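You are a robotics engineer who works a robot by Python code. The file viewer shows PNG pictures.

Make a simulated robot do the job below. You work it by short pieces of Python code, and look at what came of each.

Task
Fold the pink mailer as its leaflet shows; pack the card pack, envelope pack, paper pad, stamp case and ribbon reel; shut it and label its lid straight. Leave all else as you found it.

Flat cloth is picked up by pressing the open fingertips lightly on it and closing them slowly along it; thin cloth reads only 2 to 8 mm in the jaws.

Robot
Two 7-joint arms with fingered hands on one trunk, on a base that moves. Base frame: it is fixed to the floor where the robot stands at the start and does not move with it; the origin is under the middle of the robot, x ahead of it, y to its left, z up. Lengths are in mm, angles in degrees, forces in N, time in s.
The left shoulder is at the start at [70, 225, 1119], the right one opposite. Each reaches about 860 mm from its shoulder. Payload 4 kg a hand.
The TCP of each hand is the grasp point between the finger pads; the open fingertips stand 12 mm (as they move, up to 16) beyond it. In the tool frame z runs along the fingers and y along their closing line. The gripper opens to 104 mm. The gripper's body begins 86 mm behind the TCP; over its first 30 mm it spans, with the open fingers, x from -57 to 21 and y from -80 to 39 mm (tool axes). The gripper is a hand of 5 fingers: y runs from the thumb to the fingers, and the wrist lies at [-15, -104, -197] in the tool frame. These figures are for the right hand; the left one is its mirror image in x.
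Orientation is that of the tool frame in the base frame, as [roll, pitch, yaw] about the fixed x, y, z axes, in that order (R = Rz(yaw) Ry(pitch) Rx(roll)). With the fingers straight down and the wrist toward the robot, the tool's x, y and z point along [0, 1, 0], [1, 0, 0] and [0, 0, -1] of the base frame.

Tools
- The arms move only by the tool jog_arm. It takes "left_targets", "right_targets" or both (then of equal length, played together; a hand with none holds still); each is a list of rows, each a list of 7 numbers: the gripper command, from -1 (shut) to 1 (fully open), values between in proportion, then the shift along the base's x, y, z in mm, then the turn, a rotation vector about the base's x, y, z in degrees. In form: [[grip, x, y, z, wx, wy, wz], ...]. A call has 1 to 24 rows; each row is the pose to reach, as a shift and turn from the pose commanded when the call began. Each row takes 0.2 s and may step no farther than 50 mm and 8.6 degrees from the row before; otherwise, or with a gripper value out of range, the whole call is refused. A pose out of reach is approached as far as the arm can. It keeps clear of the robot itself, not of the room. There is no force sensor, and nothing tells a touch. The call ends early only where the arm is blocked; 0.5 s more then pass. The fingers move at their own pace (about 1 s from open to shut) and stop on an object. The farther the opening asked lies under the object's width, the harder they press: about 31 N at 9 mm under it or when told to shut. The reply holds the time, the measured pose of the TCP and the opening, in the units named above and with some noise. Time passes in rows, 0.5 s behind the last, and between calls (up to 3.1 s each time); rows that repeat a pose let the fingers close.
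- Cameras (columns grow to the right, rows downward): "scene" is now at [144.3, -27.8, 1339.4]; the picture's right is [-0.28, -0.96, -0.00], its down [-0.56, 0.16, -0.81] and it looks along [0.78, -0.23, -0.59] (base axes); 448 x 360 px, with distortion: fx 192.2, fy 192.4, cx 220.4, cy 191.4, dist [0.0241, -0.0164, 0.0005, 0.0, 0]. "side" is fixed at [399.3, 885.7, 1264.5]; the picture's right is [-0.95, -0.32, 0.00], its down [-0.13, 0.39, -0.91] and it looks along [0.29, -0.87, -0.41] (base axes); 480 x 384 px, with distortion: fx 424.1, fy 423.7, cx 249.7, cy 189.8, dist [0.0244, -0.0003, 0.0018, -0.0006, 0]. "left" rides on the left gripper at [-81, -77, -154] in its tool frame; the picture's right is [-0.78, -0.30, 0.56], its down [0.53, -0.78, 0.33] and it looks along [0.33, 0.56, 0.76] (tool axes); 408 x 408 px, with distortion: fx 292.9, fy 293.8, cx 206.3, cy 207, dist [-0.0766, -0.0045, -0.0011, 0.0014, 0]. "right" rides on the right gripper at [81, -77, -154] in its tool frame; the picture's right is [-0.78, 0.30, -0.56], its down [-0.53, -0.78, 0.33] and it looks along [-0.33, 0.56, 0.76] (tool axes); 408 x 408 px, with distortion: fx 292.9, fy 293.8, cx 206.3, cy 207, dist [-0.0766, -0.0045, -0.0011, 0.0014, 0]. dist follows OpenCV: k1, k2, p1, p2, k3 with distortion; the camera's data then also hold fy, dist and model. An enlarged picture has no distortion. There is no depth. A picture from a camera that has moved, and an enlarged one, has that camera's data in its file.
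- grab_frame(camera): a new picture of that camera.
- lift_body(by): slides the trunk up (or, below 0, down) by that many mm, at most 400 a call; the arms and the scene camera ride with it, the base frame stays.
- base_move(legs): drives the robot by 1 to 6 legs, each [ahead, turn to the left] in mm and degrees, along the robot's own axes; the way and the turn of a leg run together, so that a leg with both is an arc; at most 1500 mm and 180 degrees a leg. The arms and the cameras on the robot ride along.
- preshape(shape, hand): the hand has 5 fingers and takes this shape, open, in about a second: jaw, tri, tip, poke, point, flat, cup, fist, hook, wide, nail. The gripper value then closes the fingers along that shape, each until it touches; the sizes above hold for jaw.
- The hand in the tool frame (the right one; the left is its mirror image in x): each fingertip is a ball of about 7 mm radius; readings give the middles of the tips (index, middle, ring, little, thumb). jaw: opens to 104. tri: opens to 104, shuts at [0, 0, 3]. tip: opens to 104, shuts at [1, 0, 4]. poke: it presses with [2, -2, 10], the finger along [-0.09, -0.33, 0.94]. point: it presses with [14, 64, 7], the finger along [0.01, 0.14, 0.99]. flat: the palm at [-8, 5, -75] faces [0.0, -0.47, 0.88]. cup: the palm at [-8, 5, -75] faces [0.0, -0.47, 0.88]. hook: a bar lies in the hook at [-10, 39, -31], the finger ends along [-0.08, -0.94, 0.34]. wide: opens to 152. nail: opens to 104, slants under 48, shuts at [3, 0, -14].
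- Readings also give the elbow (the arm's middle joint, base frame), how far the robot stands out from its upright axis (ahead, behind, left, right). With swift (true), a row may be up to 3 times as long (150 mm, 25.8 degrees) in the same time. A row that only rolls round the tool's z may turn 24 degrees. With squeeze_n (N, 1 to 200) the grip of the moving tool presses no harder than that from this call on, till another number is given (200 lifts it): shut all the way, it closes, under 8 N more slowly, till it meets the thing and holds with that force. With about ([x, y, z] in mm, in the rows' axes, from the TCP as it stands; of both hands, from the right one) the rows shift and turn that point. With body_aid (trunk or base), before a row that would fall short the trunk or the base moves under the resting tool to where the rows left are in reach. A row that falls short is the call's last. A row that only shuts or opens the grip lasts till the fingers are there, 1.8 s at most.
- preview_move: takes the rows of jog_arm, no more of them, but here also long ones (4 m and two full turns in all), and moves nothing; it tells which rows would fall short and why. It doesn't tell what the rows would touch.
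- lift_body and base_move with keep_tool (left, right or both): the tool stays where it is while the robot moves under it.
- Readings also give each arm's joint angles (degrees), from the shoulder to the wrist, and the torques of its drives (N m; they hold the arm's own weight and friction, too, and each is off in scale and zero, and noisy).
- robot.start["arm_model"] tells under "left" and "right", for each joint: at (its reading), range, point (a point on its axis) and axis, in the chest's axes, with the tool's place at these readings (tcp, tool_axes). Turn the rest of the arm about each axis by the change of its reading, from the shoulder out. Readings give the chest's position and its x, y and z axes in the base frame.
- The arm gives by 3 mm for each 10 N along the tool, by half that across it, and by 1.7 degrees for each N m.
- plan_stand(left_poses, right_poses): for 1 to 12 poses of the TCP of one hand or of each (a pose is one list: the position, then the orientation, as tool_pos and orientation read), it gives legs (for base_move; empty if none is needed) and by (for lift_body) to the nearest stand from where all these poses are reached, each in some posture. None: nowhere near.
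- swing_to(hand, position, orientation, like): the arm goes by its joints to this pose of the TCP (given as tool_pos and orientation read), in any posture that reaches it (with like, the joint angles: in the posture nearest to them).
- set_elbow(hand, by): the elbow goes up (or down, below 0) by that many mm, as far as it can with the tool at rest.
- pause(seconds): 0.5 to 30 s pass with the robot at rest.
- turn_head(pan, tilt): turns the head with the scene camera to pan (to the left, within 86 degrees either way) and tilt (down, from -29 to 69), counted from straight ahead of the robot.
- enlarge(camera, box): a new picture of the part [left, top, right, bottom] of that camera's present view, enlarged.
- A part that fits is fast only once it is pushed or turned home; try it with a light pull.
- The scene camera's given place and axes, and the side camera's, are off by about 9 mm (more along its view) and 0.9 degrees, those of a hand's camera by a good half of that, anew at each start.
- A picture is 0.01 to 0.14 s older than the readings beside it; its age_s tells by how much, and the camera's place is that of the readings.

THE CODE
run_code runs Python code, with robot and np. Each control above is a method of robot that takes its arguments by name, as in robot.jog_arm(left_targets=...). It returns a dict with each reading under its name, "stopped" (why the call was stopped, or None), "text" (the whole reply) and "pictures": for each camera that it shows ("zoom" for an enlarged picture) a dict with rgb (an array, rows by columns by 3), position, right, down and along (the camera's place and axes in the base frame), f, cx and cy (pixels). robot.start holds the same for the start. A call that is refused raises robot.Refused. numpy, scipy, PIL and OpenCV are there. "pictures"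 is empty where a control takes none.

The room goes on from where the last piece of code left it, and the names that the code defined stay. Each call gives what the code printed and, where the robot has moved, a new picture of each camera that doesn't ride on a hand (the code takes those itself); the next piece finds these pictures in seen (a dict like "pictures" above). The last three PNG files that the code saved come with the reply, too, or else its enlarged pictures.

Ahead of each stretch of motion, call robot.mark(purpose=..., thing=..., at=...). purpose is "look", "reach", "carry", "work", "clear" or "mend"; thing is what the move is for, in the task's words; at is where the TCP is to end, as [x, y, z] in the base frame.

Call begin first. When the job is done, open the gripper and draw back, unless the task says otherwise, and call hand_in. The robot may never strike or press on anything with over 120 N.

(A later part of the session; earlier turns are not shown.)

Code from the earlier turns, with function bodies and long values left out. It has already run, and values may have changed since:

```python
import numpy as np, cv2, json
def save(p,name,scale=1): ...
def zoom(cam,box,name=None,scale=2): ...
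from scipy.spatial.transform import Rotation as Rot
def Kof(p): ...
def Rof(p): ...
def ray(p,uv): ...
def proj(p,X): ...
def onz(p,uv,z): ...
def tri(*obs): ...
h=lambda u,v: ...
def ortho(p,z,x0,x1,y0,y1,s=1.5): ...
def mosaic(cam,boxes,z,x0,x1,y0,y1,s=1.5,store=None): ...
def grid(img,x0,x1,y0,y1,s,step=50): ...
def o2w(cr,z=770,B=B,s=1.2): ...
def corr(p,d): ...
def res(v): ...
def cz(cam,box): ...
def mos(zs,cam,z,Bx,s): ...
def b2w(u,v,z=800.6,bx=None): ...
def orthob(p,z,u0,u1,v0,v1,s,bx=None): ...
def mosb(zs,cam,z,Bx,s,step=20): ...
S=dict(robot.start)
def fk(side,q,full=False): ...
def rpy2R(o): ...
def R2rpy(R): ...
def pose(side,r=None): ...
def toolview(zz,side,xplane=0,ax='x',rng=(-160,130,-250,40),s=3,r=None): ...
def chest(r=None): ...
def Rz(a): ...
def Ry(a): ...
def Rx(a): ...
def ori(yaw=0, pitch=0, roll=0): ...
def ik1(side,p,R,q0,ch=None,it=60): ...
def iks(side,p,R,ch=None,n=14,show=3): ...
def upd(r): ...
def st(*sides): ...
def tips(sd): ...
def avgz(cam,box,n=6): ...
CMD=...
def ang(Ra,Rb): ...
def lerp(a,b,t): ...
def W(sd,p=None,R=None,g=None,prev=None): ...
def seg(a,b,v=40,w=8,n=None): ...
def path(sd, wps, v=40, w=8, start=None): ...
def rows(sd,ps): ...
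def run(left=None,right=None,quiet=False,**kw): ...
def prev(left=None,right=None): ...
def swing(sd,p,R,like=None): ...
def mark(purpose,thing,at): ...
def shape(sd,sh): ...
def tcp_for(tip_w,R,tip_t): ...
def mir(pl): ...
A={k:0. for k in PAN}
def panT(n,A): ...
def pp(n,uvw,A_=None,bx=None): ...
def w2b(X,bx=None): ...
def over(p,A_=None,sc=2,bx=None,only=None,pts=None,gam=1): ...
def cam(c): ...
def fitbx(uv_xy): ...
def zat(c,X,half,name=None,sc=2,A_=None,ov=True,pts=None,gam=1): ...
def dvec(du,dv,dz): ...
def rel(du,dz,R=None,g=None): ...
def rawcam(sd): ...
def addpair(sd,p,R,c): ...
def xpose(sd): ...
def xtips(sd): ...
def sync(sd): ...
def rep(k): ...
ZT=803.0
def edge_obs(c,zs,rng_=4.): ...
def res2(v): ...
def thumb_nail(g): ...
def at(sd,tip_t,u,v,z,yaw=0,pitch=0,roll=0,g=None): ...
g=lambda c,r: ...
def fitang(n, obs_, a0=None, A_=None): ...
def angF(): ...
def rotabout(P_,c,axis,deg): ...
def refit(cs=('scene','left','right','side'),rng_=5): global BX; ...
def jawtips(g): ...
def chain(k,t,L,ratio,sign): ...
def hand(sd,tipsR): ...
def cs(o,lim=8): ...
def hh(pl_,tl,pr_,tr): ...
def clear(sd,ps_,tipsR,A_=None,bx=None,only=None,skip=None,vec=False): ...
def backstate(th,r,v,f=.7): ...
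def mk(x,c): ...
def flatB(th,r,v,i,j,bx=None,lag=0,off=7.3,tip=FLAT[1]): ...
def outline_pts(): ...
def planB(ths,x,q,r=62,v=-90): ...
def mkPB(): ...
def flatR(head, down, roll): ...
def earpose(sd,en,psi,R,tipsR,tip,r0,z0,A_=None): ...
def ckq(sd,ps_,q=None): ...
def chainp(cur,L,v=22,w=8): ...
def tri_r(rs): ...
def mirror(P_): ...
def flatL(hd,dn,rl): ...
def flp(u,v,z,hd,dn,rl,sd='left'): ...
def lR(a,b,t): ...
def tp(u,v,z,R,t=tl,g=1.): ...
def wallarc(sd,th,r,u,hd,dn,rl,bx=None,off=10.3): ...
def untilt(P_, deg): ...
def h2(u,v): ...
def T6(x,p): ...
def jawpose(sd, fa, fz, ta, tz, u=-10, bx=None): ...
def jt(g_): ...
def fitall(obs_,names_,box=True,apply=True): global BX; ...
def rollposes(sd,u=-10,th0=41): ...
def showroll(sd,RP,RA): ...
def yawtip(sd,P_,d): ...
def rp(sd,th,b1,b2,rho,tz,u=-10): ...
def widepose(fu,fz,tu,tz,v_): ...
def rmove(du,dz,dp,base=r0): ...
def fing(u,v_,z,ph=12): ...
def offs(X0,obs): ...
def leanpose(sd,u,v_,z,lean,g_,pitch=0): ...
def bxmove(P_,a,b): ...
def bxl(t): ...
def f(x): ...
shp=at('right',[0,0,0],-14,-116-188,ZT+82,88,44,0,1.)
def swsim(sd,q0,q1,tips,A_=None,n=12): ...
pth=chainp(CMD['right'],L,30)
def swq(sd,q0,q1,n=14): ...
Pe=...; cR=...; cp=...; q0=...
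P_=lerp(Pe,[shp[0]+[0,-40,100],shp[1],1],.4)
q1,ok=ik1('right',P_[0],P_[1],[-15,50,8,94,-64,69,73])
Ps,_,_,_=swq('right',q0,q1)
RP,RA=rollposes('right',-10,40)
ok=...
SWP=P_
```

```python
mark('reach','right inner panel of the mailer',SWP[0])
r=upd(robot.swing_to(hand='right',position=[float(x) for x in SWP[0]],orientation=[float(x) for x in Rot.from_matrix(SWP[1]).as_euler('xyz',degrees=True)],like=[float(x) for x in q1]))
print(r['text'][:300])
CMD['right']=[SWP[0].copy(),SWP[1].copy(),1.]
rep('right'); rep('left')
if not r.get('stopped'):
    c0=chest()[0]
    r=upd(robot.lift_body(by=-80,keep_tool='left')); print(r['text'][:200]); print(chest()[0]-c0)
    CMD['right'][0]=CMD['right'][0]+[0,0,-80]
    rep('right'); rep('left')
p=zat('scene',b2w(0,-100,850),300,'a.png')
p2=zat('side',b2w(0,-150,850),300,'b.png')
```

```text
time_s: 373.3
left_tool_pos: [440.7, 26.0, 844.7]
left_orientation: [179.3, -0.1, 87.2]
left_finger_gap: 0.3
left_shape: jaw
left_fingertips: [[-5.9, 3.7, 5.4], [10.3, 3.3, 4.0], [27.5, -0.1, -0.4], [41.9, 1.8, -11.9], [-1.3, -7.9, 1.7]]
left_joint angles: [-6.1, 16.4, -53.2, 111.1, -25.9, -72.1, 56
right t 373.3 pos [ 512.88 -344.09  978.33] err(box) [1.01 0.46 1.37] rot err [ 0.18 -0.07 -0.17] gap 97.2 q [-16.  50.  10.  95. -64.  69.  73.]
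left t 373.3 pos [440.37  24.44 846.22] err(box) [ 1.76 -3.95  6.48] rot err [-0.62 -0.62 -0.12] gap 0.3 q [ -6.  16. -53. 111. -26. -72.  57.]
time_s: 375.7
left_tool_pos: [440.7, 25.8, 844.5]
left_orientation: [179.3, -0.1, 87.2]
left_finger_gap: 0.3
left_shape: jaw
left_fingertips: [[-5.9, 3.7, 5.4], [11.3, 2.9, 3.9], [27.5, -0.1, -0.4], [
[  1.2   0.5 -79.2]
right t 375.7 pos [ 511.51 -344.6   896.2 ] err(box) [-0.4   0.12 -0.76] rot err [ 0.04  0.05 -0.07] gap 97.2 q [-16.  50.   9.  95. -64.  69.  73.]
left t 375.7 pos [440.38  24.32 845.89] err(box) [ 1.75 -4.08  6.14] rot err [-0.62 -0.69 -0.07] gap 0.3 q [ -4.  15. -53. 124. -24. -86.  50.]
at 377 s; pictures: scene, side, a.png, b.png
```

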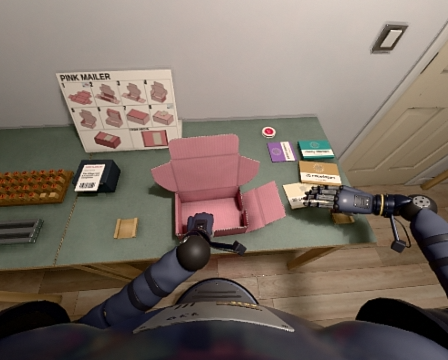

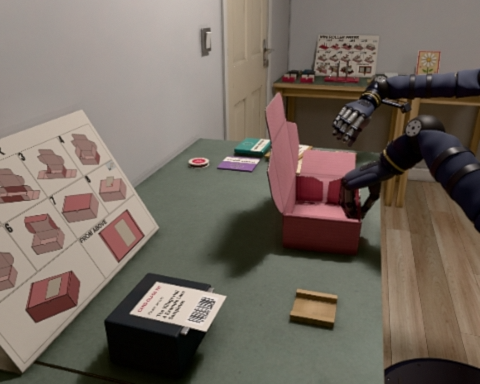

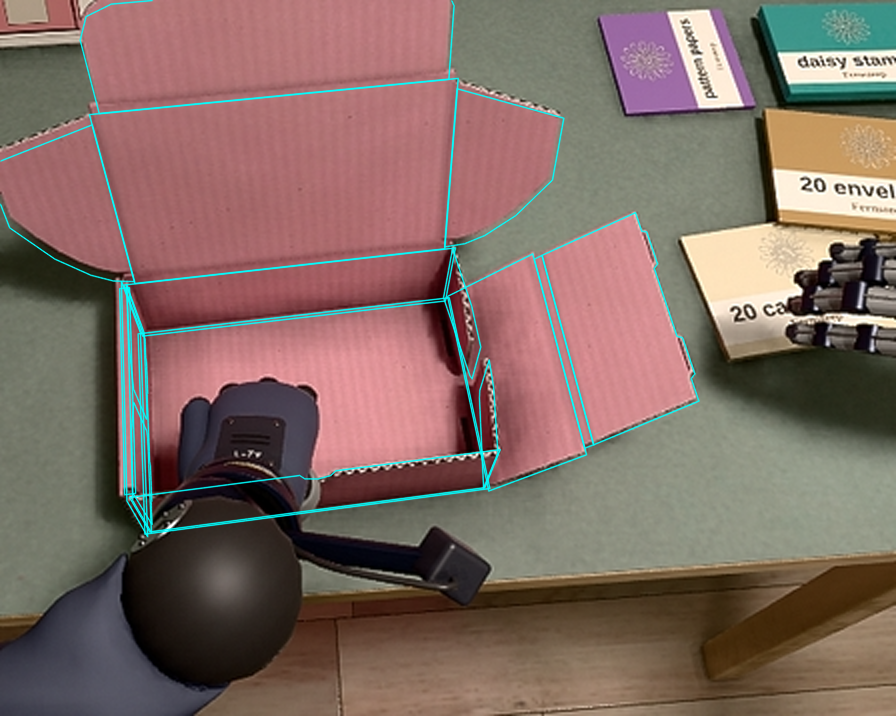

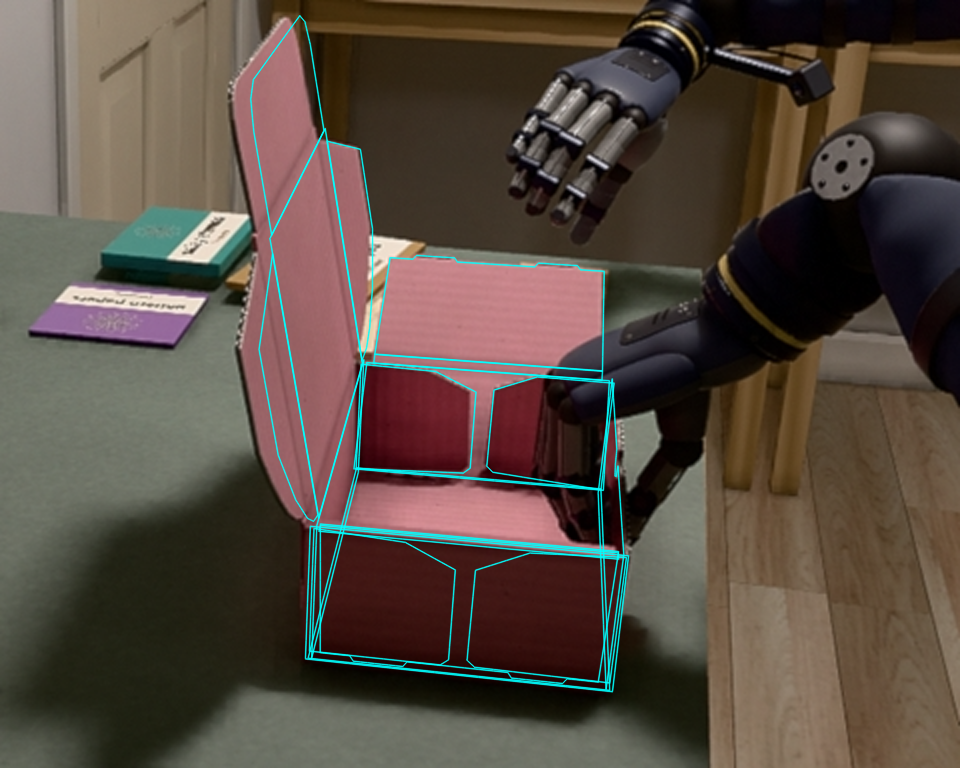

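```python
A['eBR']=86
RP,RA=rollposes('right',-10,40.5)
pre=[RP[0][0]+dvec(0,-20,2),RP[0][1],RP[0][2]]
pth=chainp(CMD['right'],[pre],25)+chainp(pre,RP[:6],22)
for P_ in pth[:9]: print(np.round(P_[0]),round(P_[2],2),cs(clear('right',P_,jt(P_[2])),25))
print(len(pth))
full=pth+chainp(RP[5],RP[6:12],22)
prev(right=full)
print([hh(CMD['left'],jt(-1),a,jt(a[2])) for a in full[10::2]])
pl=cam('left'); pr=cam('right')
save(np.hstack([over(pl),over(pr)]),'c.png')
```

```text
[ 516. -331.  891.] 0.84 
[ 521. -317.  886.] 0.68 
[ 526. -303.  880.] 0.52 
[ 530. -289.  874.] 0.36 things:25(thumbtip)
[ 535. -276.  869.] 0.2 things:18(thumbtip) iR:19(indextip)
[ 539. -262.  863.] 0.04 table:23(thumbtip) things:13(thumbtip) iR:16(middletip)
[ 537. -242.  861.] 0.04 table:21(thumbtip) things:16(thumbtip) iR:0(middle)
[ 535. -228.  869.] 0.29 table:23(thumbtip) things:23(thumbtip) iR:-3(littletip)
[ 534. -215.  877.] 0.55 iR:17(littletip)
17
every row is in reach
['156(index-indextip)', '118(index-indextip)', '87(index-indextip)', '64(index-indextip)', '49(index-indextip)', '48(index-indextip)', '51(index-index)', '53(index-index)', '54(index-index)']
at 379 s; pictures: scene, side, c.png
```

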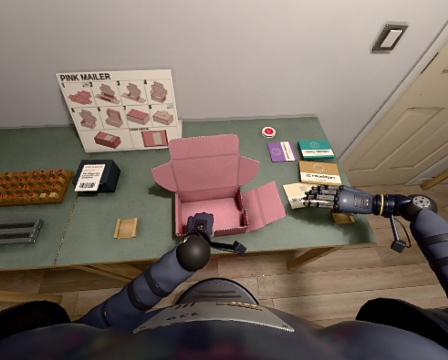

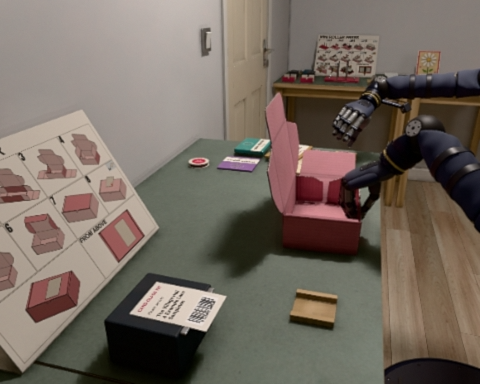

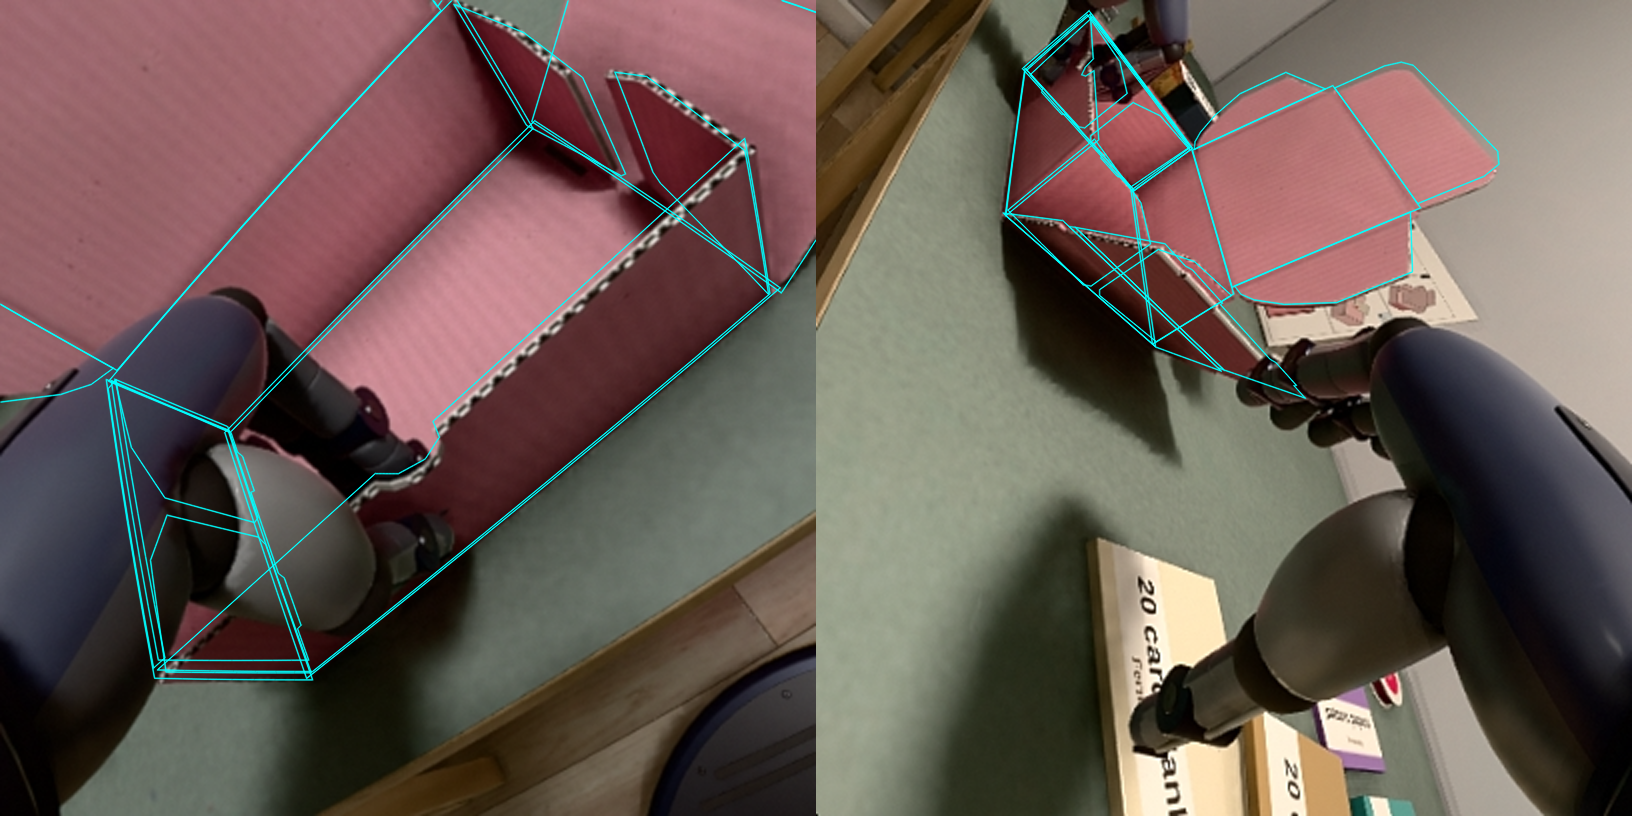

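```python
mark('reach','right inner panel of the mailer',pre[0])
p1=chainp(CMD['right'],[pre],25)
p2=chainp(pre,RP[:8],22)
mark('work','right inner panel of the mailer',RP[7][0])
run(right=p1+p2); rep('left')
A.update(RA[7]); A['eFR']=90; A['eBR']=90
p=zat('scene',b2w(0,-70,850),200,'a.png')
p2=zat('side',b2w(0,-90,860),180,'b.png')
pl=cam('left'); pr=cam('right')
save(np.hstack([over(pl,only=[]),over(pr,only=[])]),'c.png')
```

```text
right t 384.1 pos [517.52 -76.31 873.18] err(box) [ 1.02 -0.04  1.4 ] rot err [ 0.24 -0.06 -0.02] gap 65.6 q [ 14.  30. -28.  89. -78.  74.  95.]
left t 384.1 pos [440.66  28.15 844.66] err(box) [ 2.49 -0.3   4.91] rot err [-0.44 -0.63 -0.15] gap 0.3 q [ -4.  15. -53. 124. -24. -86.  50.]
at 384 s; pictures: scene, side, a.png, b.png, c.png
```

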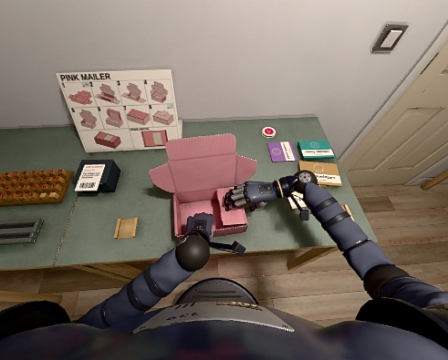

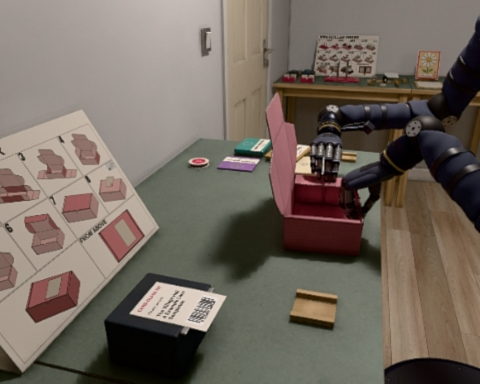

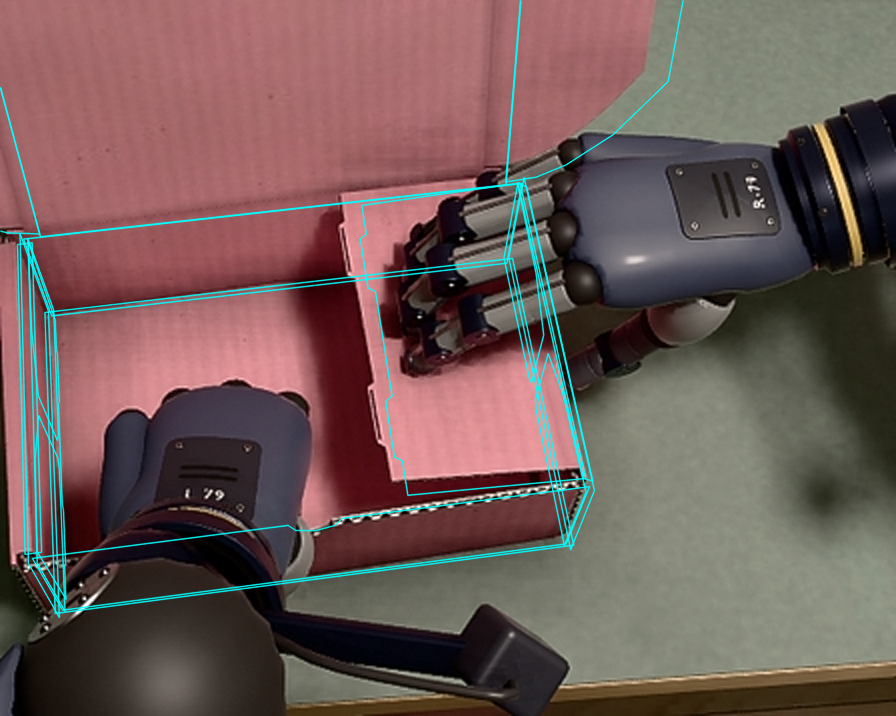

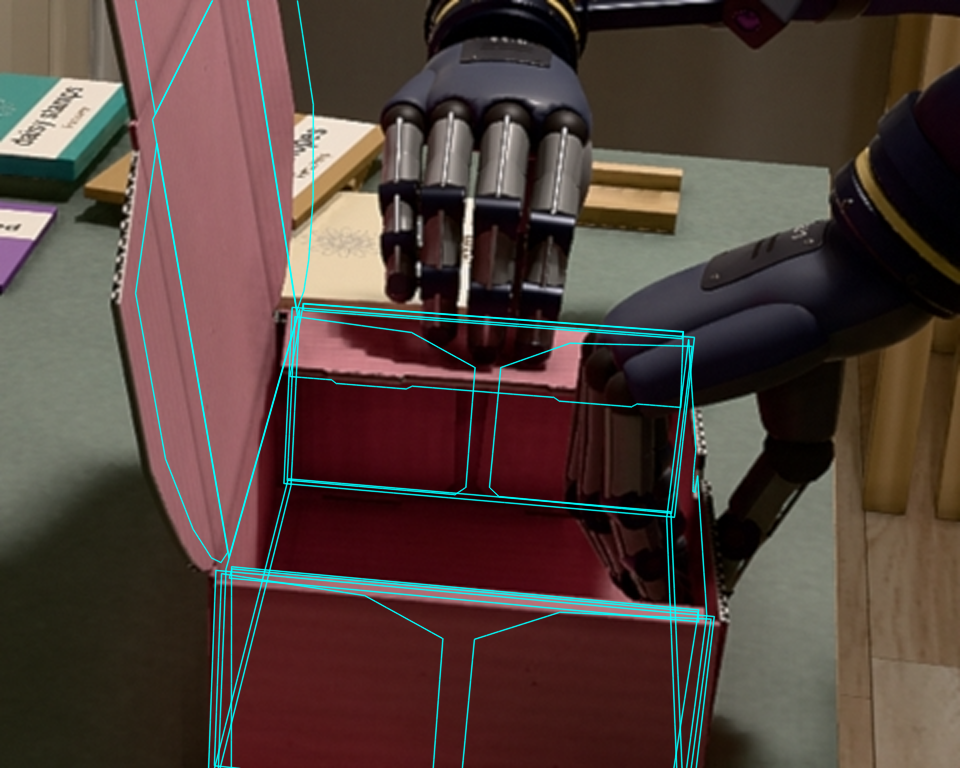

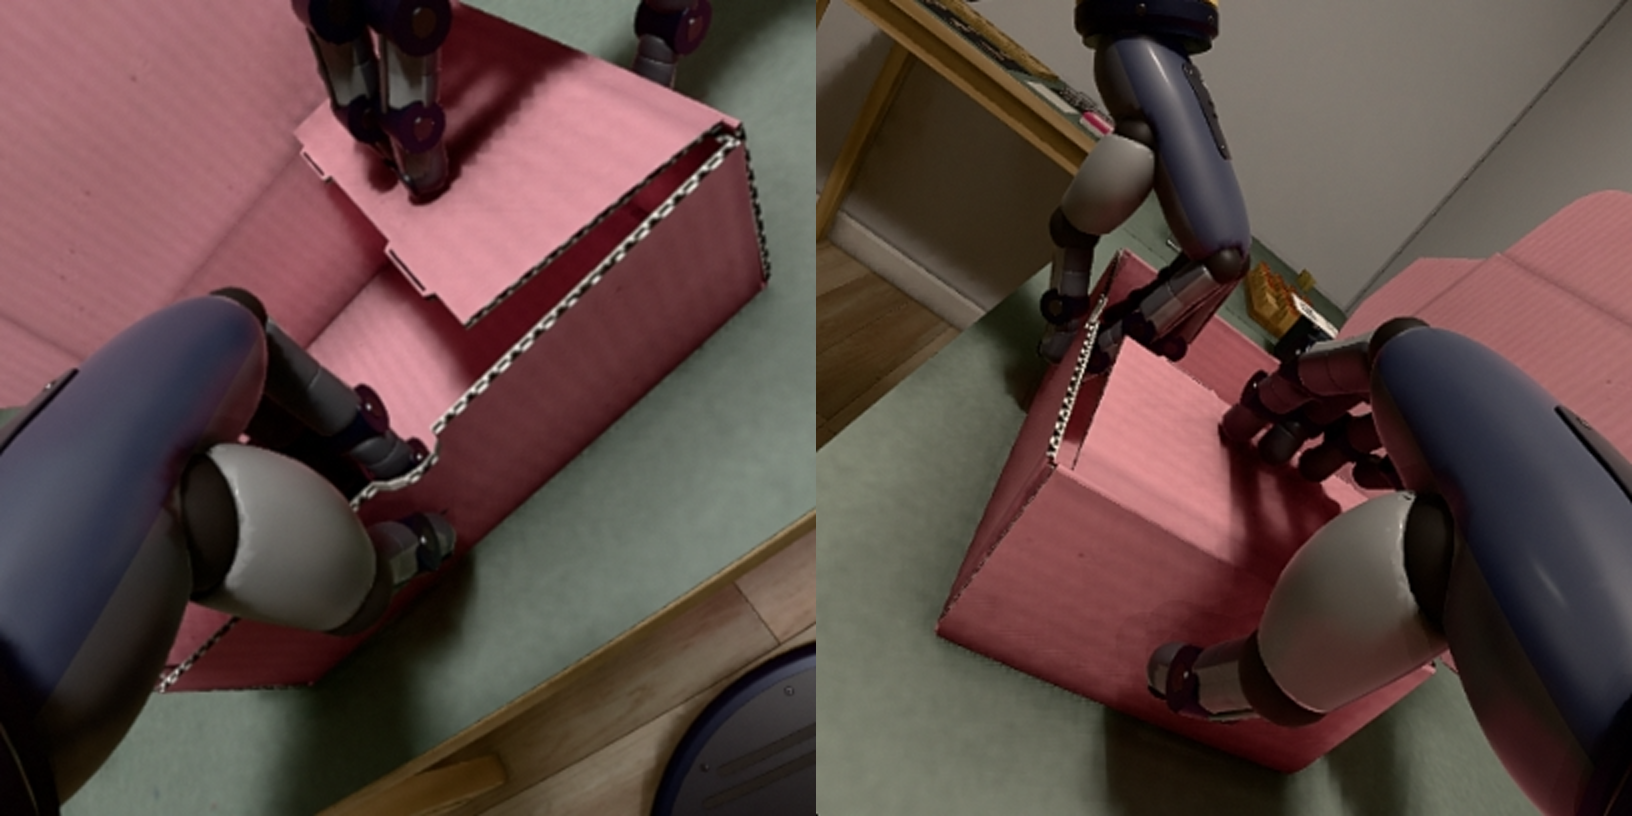

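```python
obs=[(pl,h2(768,283),'F',(-74.5,-113,-3)),(pl,h2(311,683),'F',(-74.5,113,-3)),(pl,h2(740,143),'F',(-149.5,-113,-1.5)),(pl,h2(437,425),'F',(-149.5,-11,-1.5)),(pl,h2(160,690),'F',(-149.5,113,-1.5)),
(pr,h2(938-816,631),'oR',(-76,-116,-3)),(pr,h2(1290-816,772),'oR',(76,-116,-3)),
(pl,h2(466,325),'iR',(-69,-271,-3)),(pl,h2(295,131),'iR',(69,-271,-3)),(p,h2(391,479),'iR',(-69,-271,-3)),(p,h2(341,193),'iR',(69,-271,-3)),(p2,h2(287,370),'iR',(69,-271,-3)),(pr,h2(1126-816,338),'iR',(-69,-271,-3)),(p,h2(563,537),'F',(-74.5,-113,-3))]
fitall(obs,['F','oR','sR','iR'],apply=False)
z1=zat('scene',pp('B',(150,-105)),45,'a.png',ov=False,gam=.7)
z2=zat('side',pp('B',(150,-105)),45,'b.png',ov=False,gam=.7)
z3=zat('left',pp('F',(-149,-100)),45,'c.png',ov=False,gam=.7)
```

```text
BX [517.2  21.7   8.7] {'F': np.float64(86.3), 'oR': np.float64(90.5), 'sR': np.float64(77.5), 'iR': np.float64(7.0)} res [1.7 1.8 2.1 0.8 0.3 2.1 3.7 1.5 0.3 1.5 1.2 3.5 1.9 3.2]
at 384 s; pictures: a.png, b.png, c.png
```

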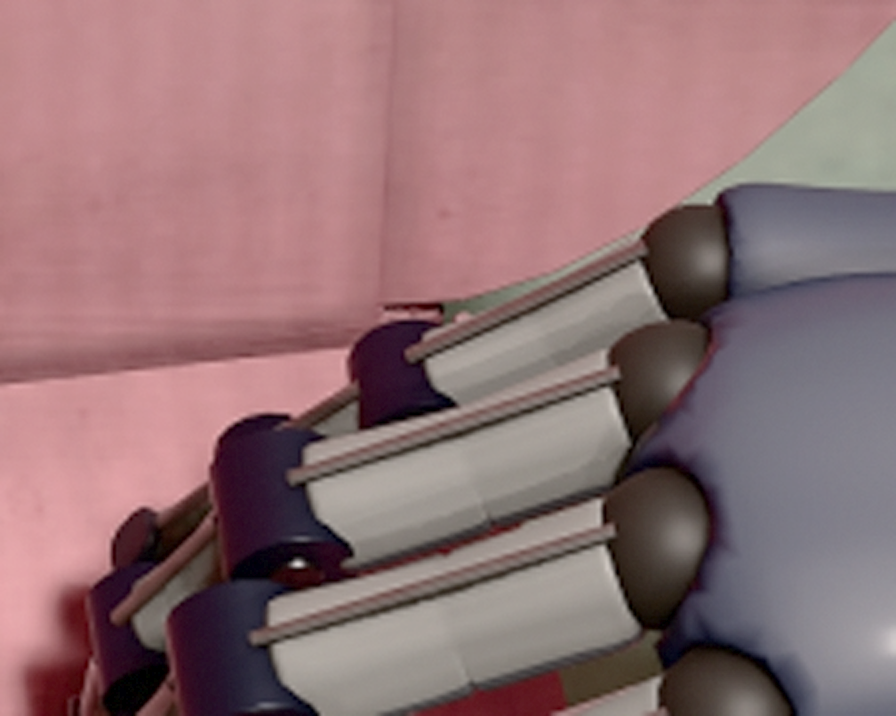

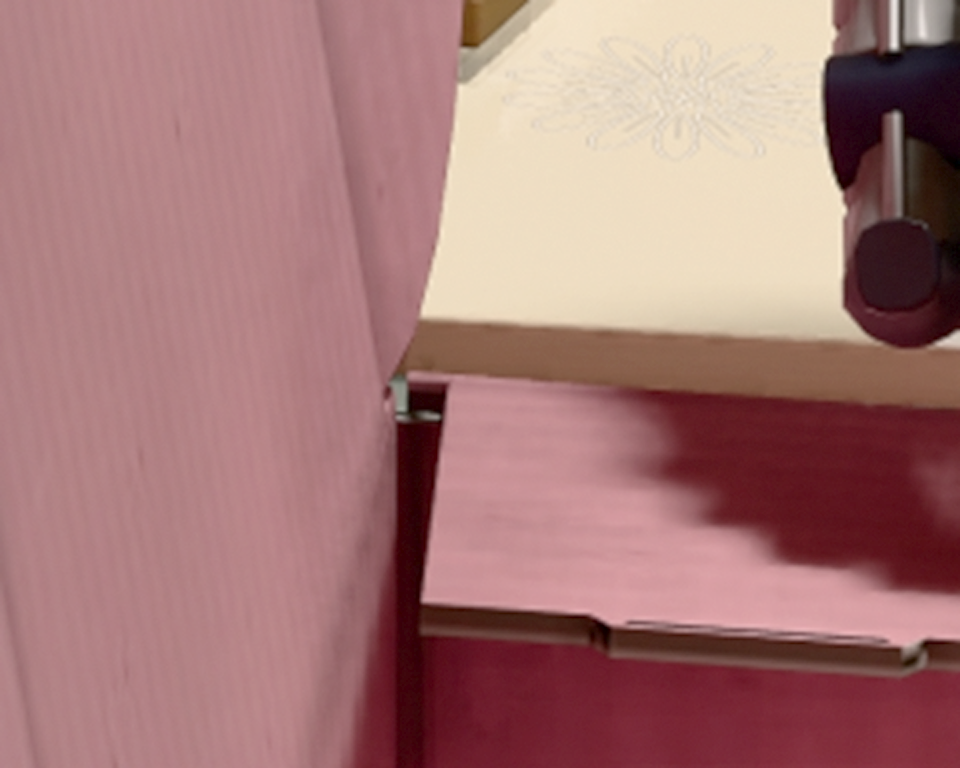

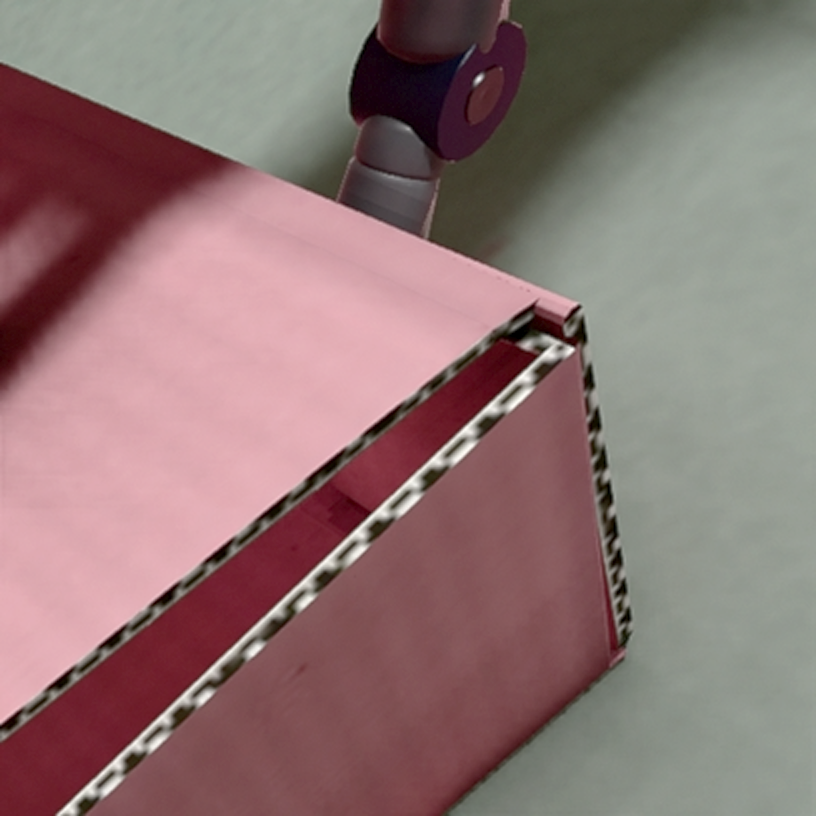

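```python
A['F']=88.5
fitall(obs,['oR','sR','iR'],apply=True)
print('thumb',np.round(w2b(xtips('right')),1))
specs=[(90,86,20,58,38),(90,90,40,58,34),(90,90,58,58,28),(90,90,72,58,23),(90,90,81,57,20)]
RP2=[rp('right',*s) for s in specs]; RA2=[{'oR':s[0],'sR':s[1],'iR':s[2]} for s in specs]
showroll('right',RP2,RA2)
pth=chainp(CMD['right'],RP2,16)
print([hh(CMD['left'],jt(-1),a,jt(a[2])) for a in pth[::2]],len(pth))
prev(right=pth)
```

```text
BX [516.2  21.7   8.9] {'oR': np.float64(90.4), 'sR': np.float64(77.5), 'iR': np.float64(6.7)} res [1.5 2.1 3.3 1.4 1.7 2.6 3.2 1.6 0.2 2.1 1.5 2.7 2.7 3. ]
thumb [[ -19.3  -62.1   88.7]
 [  -2.2  -61.2   89.7]
 [  14.9  -61.7   93.6]
 [  29.7  -68.3  106.7]
 [ -14.7 -126.5   47.1]]
90 172 g0.23 pitch 21 f [  1. -51.  65.] t [ -10. -125.   38.] eFR:3(thumbtip) oR:-0(thumbtip) iR:-1(middletip)
90 180 g-0.02 pitch 8 f [  1. -59.  42.] t [ -10. -125.   34.] eFR:3(thumbtip) oR:-0(thumbtip) sR:6(thumb) iR:-1(middletip)
90 180 g-0.26 pitch 2 f [  1. -71.  28.] t [ -10. -125.   28.] eFR:3(thumbtip) oR:-0(thumbtip) sR:5(thumb) iR:-1(middletip)
90 180 g-0.49 pitch -2 f [  1. -83.  20.] t [ -10. -125.   23.] eFR:3(thumbtip) oR:-0(thumbtip) sR:3(thumbbase) iR:-0(middletip)
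90 180 g-0.66 pitch -2 f [  1. -92.  18.] t [ -10. -125.   20.] eFR:3(thumbtip) oR:-0(thumbtip) sR:6(thumbbase) iR:-0(middletip)
['46(index-index)', '45(index-index)', '45(index-index)', '52(index-index)'] 7
every row is in reach
at 384 s; pictures: scene, side
```

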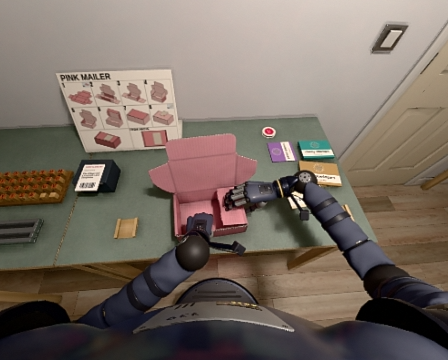

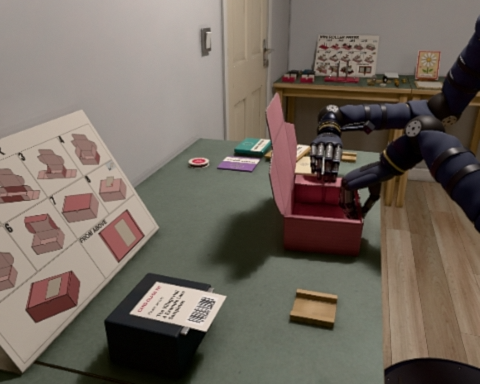

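```python
mark('work','right inner panel of the mailer',RP2[-1][0])
run(right=pth); rep('left')
A.update(RA2[-1])
print(np.round(w2b(xtips('right')),1))
p=zat('scene',b2w(0,-70,850),150,'a.png',ov=False,gam=.8)
p2=zat('side',b2w(0,-105,845),110,'b.png',ov=False,gam=.6)
pl=cam('left'); pr=cam('right')
save(np.hstack([over(pl,only=[],gam=.7),over(pr,only=[])]),'c.png')
```

```text
right t 386.2 pos [523.06 -84.73 828.94] err(box) [0.31 1.53 1.31] rot err [-0.1  -0.17 -0.09] gap 30.5 q [  26.   30.  -46.   97. -111.   75.  121.]
left t 386.2 pos [440.65  27.66 844.68] err(box) [ 2.4  -0.87  4.93] rot err [-0.43 -0.62 -0.17] gap 0.3 q [ -4.  15. -53. 124. -24. -86.  50.]
[[ -16.2  -84.8   22.1]
 [   1.8  -84.7   22. ]
 [  17.4  -86.1   25. ]
 [  33.3  -84.4   37.3]
 [ -10.2 -123.3   24.5]]
at 386 s; pictures: scene, side, a.png, b.png, c.png
```

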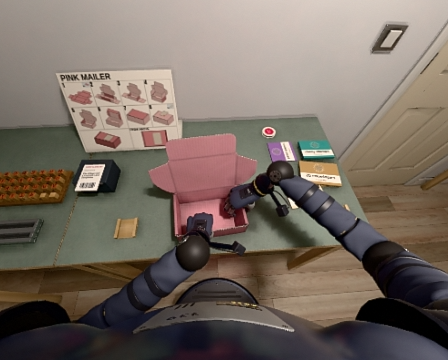

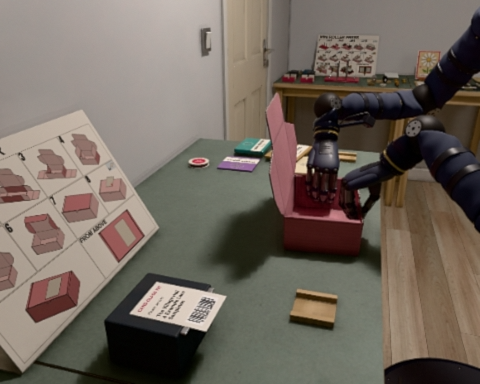

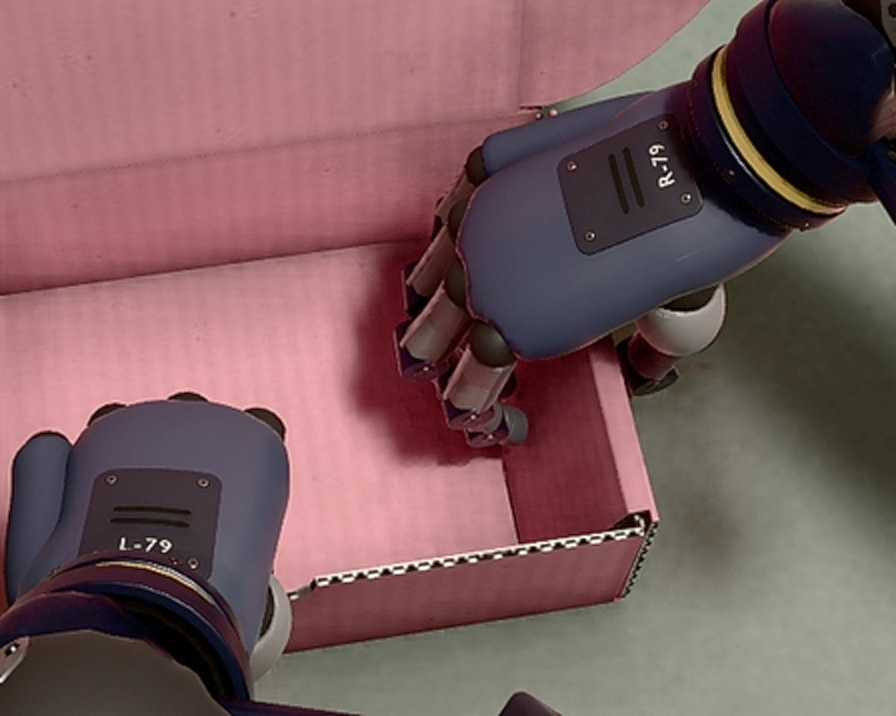

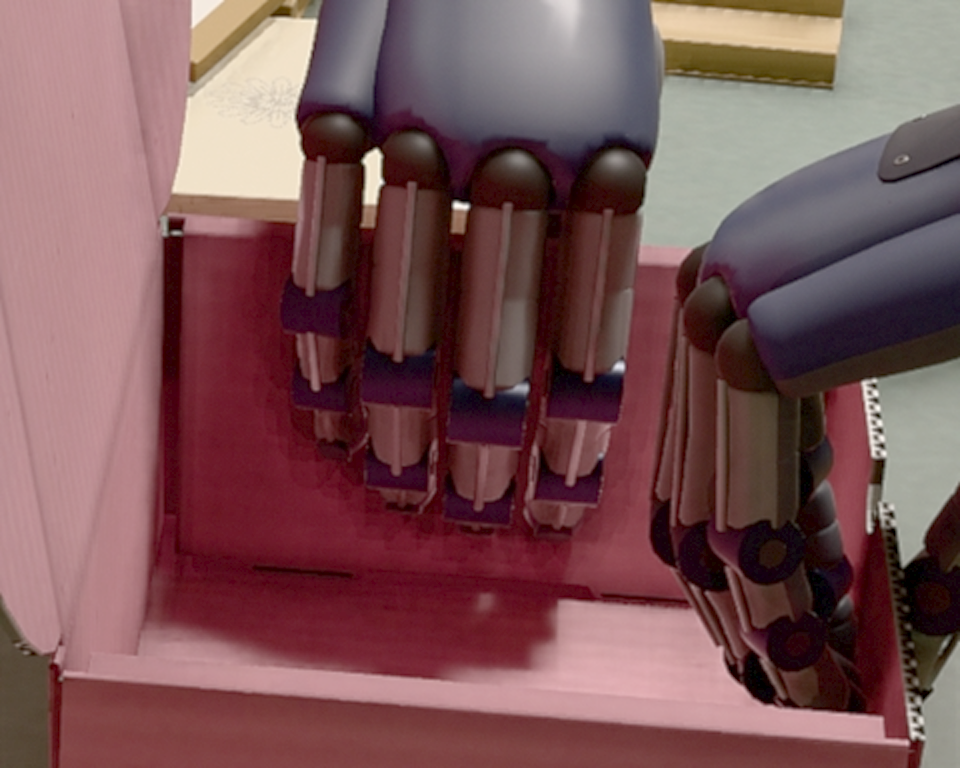

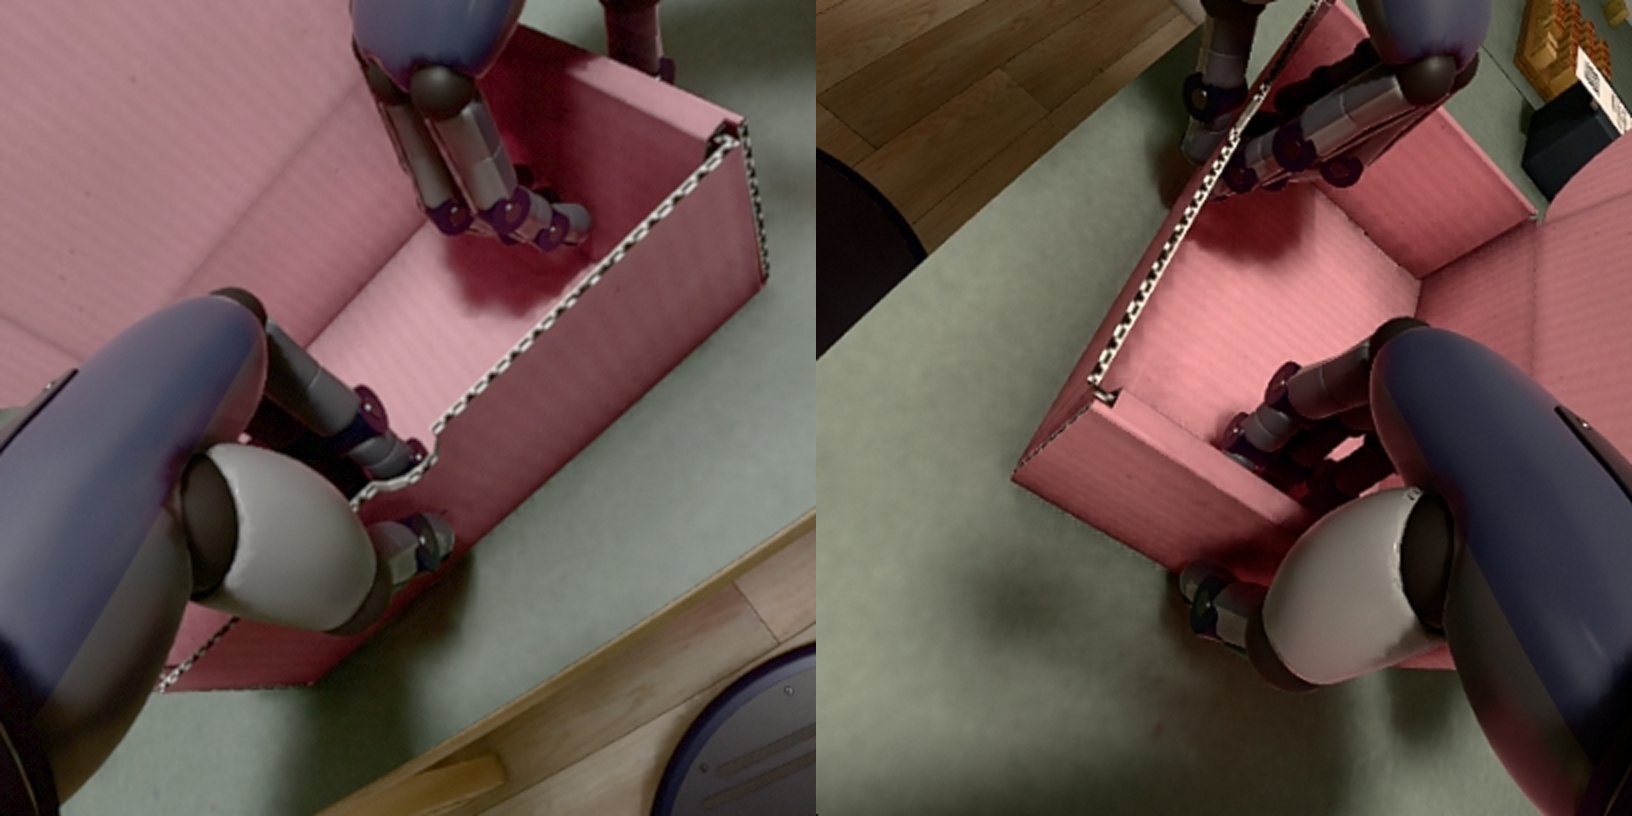

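```python
print(np.round(w2b(CMD['right'][0]),1))
Pp=at('right',[0,0,0],-10,-111,ZT+22,92.5,0,0,-1.)
pth=seg(CMD['right'],Pp,n=3)+[Pp]*3
mark('work','right inner panel of the mailer',Pp[0])
run(right=pth); rep('left')
print(np.round(w2b(xtips('right')),1))
A.update({'oR':90,'sR':90,'iR':90})
p=zat('scene',b2w(0,-70,850),150,'a.png',ov=False,gam=.8)
p2=zat('side',b2w(0,-105,845),110,'b.png',ov=False,gam=.6)
z3=zat('right',b2w(-70,-110,865),40,'c.png',ov=False,gam=.7)
```

```text
[ -10.  -107.7   24.6]
right t 388.2 pos [523.53 -92.72 827.78] err(box) [-0.45 -3.14  2.78] rot err [-0.22  0.2  -0.  ] gap 14.3 q [  26.   31.  -45.   95. -108.   76.  116.]
left t 388.2 pos [440.2   27.31 844.83] err(box) [ 1.9  -1.15  5.08] rot err [-0.26 -0.63 -0.04] gap 0.3 q [ -4.  15. -53. 124. -24. -86.  50.]
[[ -17.2 -104.    23.1]
 [   0.2 -102.8   22.9]
 [  16.4  -98.9   25.7]
 [  31.8  -98.9   36.9]
 [  -9.9 -122.4   24.7]]
at 388 s; pictures: scene, side, a.png, b.png, c.png
```

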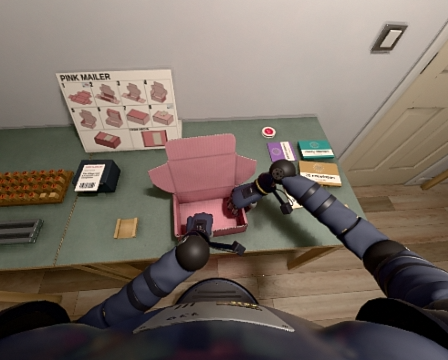

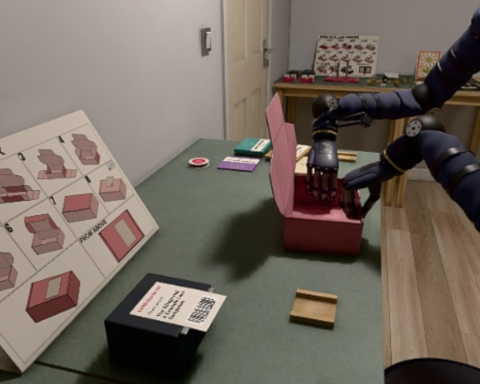

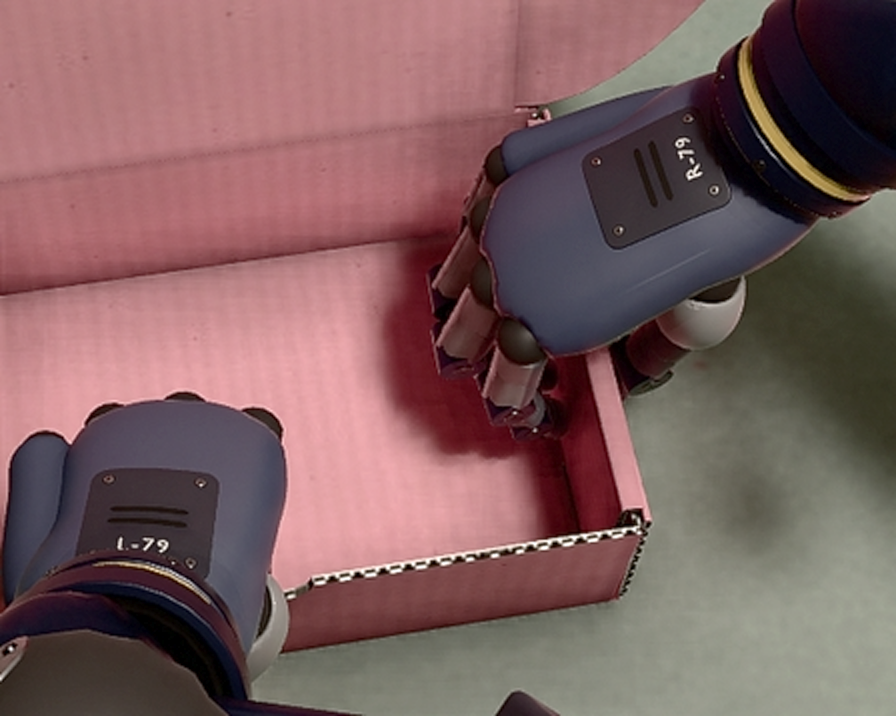

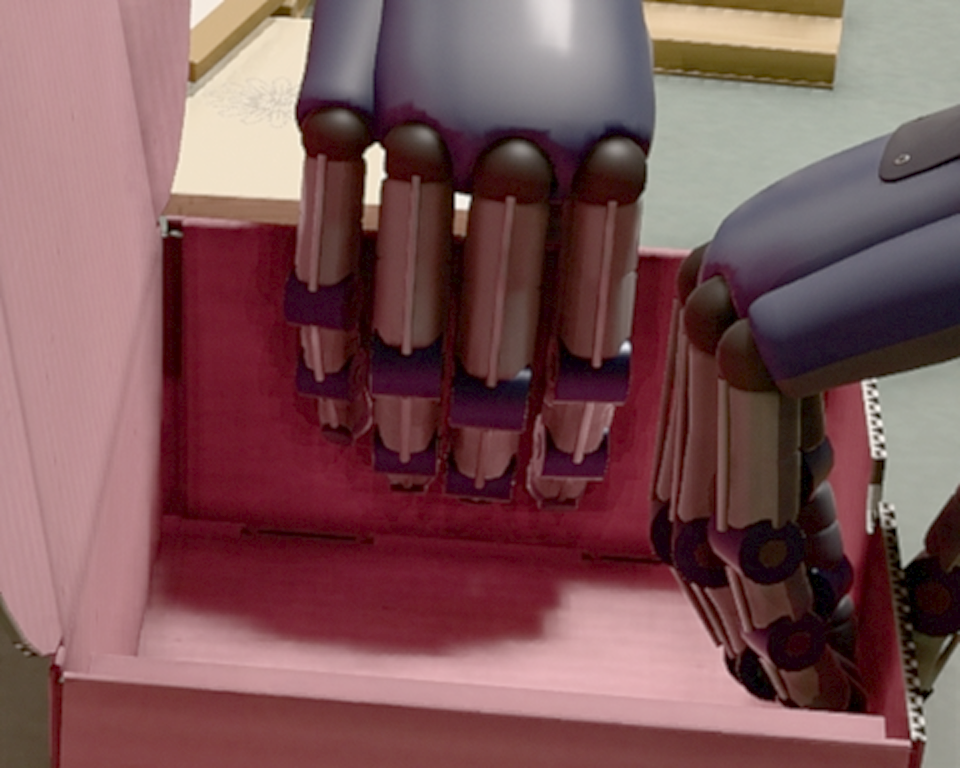

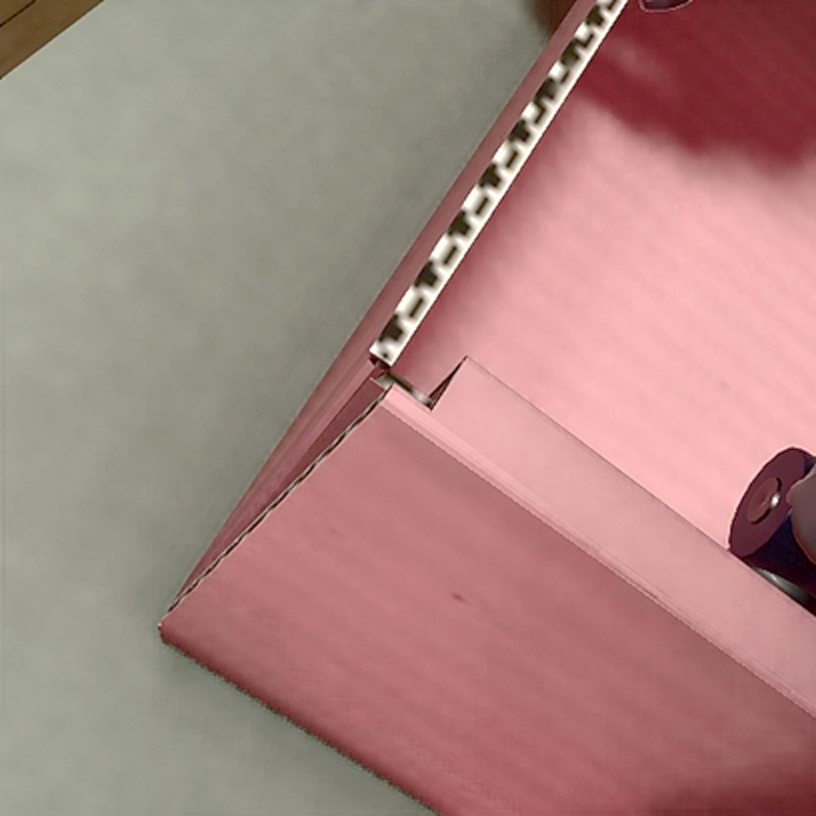

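```python
A['lid']=-12
vv=-112.5
for z_,ln,g_ in [(28,10,-.72),(33,26,-.72),(28,27,-1),(20,29,-.85),(8,32,-.85)]:
    P_=leanpose('right',-36 if ln>20 else -22,vv,z_,ln,g_); print(z_,ln,np.round(P_[0]),cs(clear('right',P_,jt(max(g_,-.82))),14),hh(CMD['left'],jt(-1),P_,jt(-.8)),ckq('right',[P_]))
p2=zat('side',b2w(25,-108,806),45,'b.png',ov=False,gam=.5)
p2=zat('side',b2w(0,110,870),90,'a.png',ov=False,gam=.7)
print(S['right_finger_gap'],S['right_fingertips'])
```

```text
28 10 [512. -93. 831.] base:13(middletip) eFR:6(thumbtip) eBR:7(ringtip) oR:3(thumbtip) sR:12(thumbbase) iR:2(middletip) 58(index-index) [(True, array([  28.,   29.,  -46.,   91., -104.,   81.,  122.]))]
33 26 [498. -95. 836.] base:12(ringtip) eFR:6(thumbtip) eBR:8(littletip) fR:9(flange) oR:3(thumbtip) sR:7(palm) iR:2(middletip) 60(index-index) [(True, array([ 33.,  24., -47.,  80., -97.,  92., 126.]))]
28 27 [498. -95. 831.] table:10(ringtip) base:7(ringtip) eFR:3(thumbtip) eBR:6(littletip) fR:5(flange) oR:0(thumbtip) sR:2(palm) iR:-0(indextip) 61(index-index) [(True, array([ 33.,  24., -47.,  78., -97.,  92., 125.]))]
20 29 [498. -95. 823.] table:1(ringtip) base:-2(ringtip) eFR:3(thumbtip) eBR:-2(palm) fR:-1(flange) oR:-5(palm) sR:-8(palm) iR:-7(palm) 64(index-index) [(True, array([ 33.,  23., -48.,  75., -96.,  93., 124.]))]
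8 32 [498. -95. 811.] table:-12(ringtip) base:-7(ringtip) B:13(palm) eFR:3(thumbtip) eBR:-14(palm) fR:-7(flange) oR:-14(palm) sR:-11(palm) iR:-13(palm) 69(index-index) [(True, array([ 34.,  21., -49.,  69., -95.,  93., 122.]))]
14.3 [[6.3, 10.4, 1.7], [-11.1, 10.9, 1.8], [-27.5, 14.0, -1.1], [-42.8, 13.3, -12.3], [-0.2, -8.3, 0.1]]
at 388 s; pictures: b.png, a.png
```

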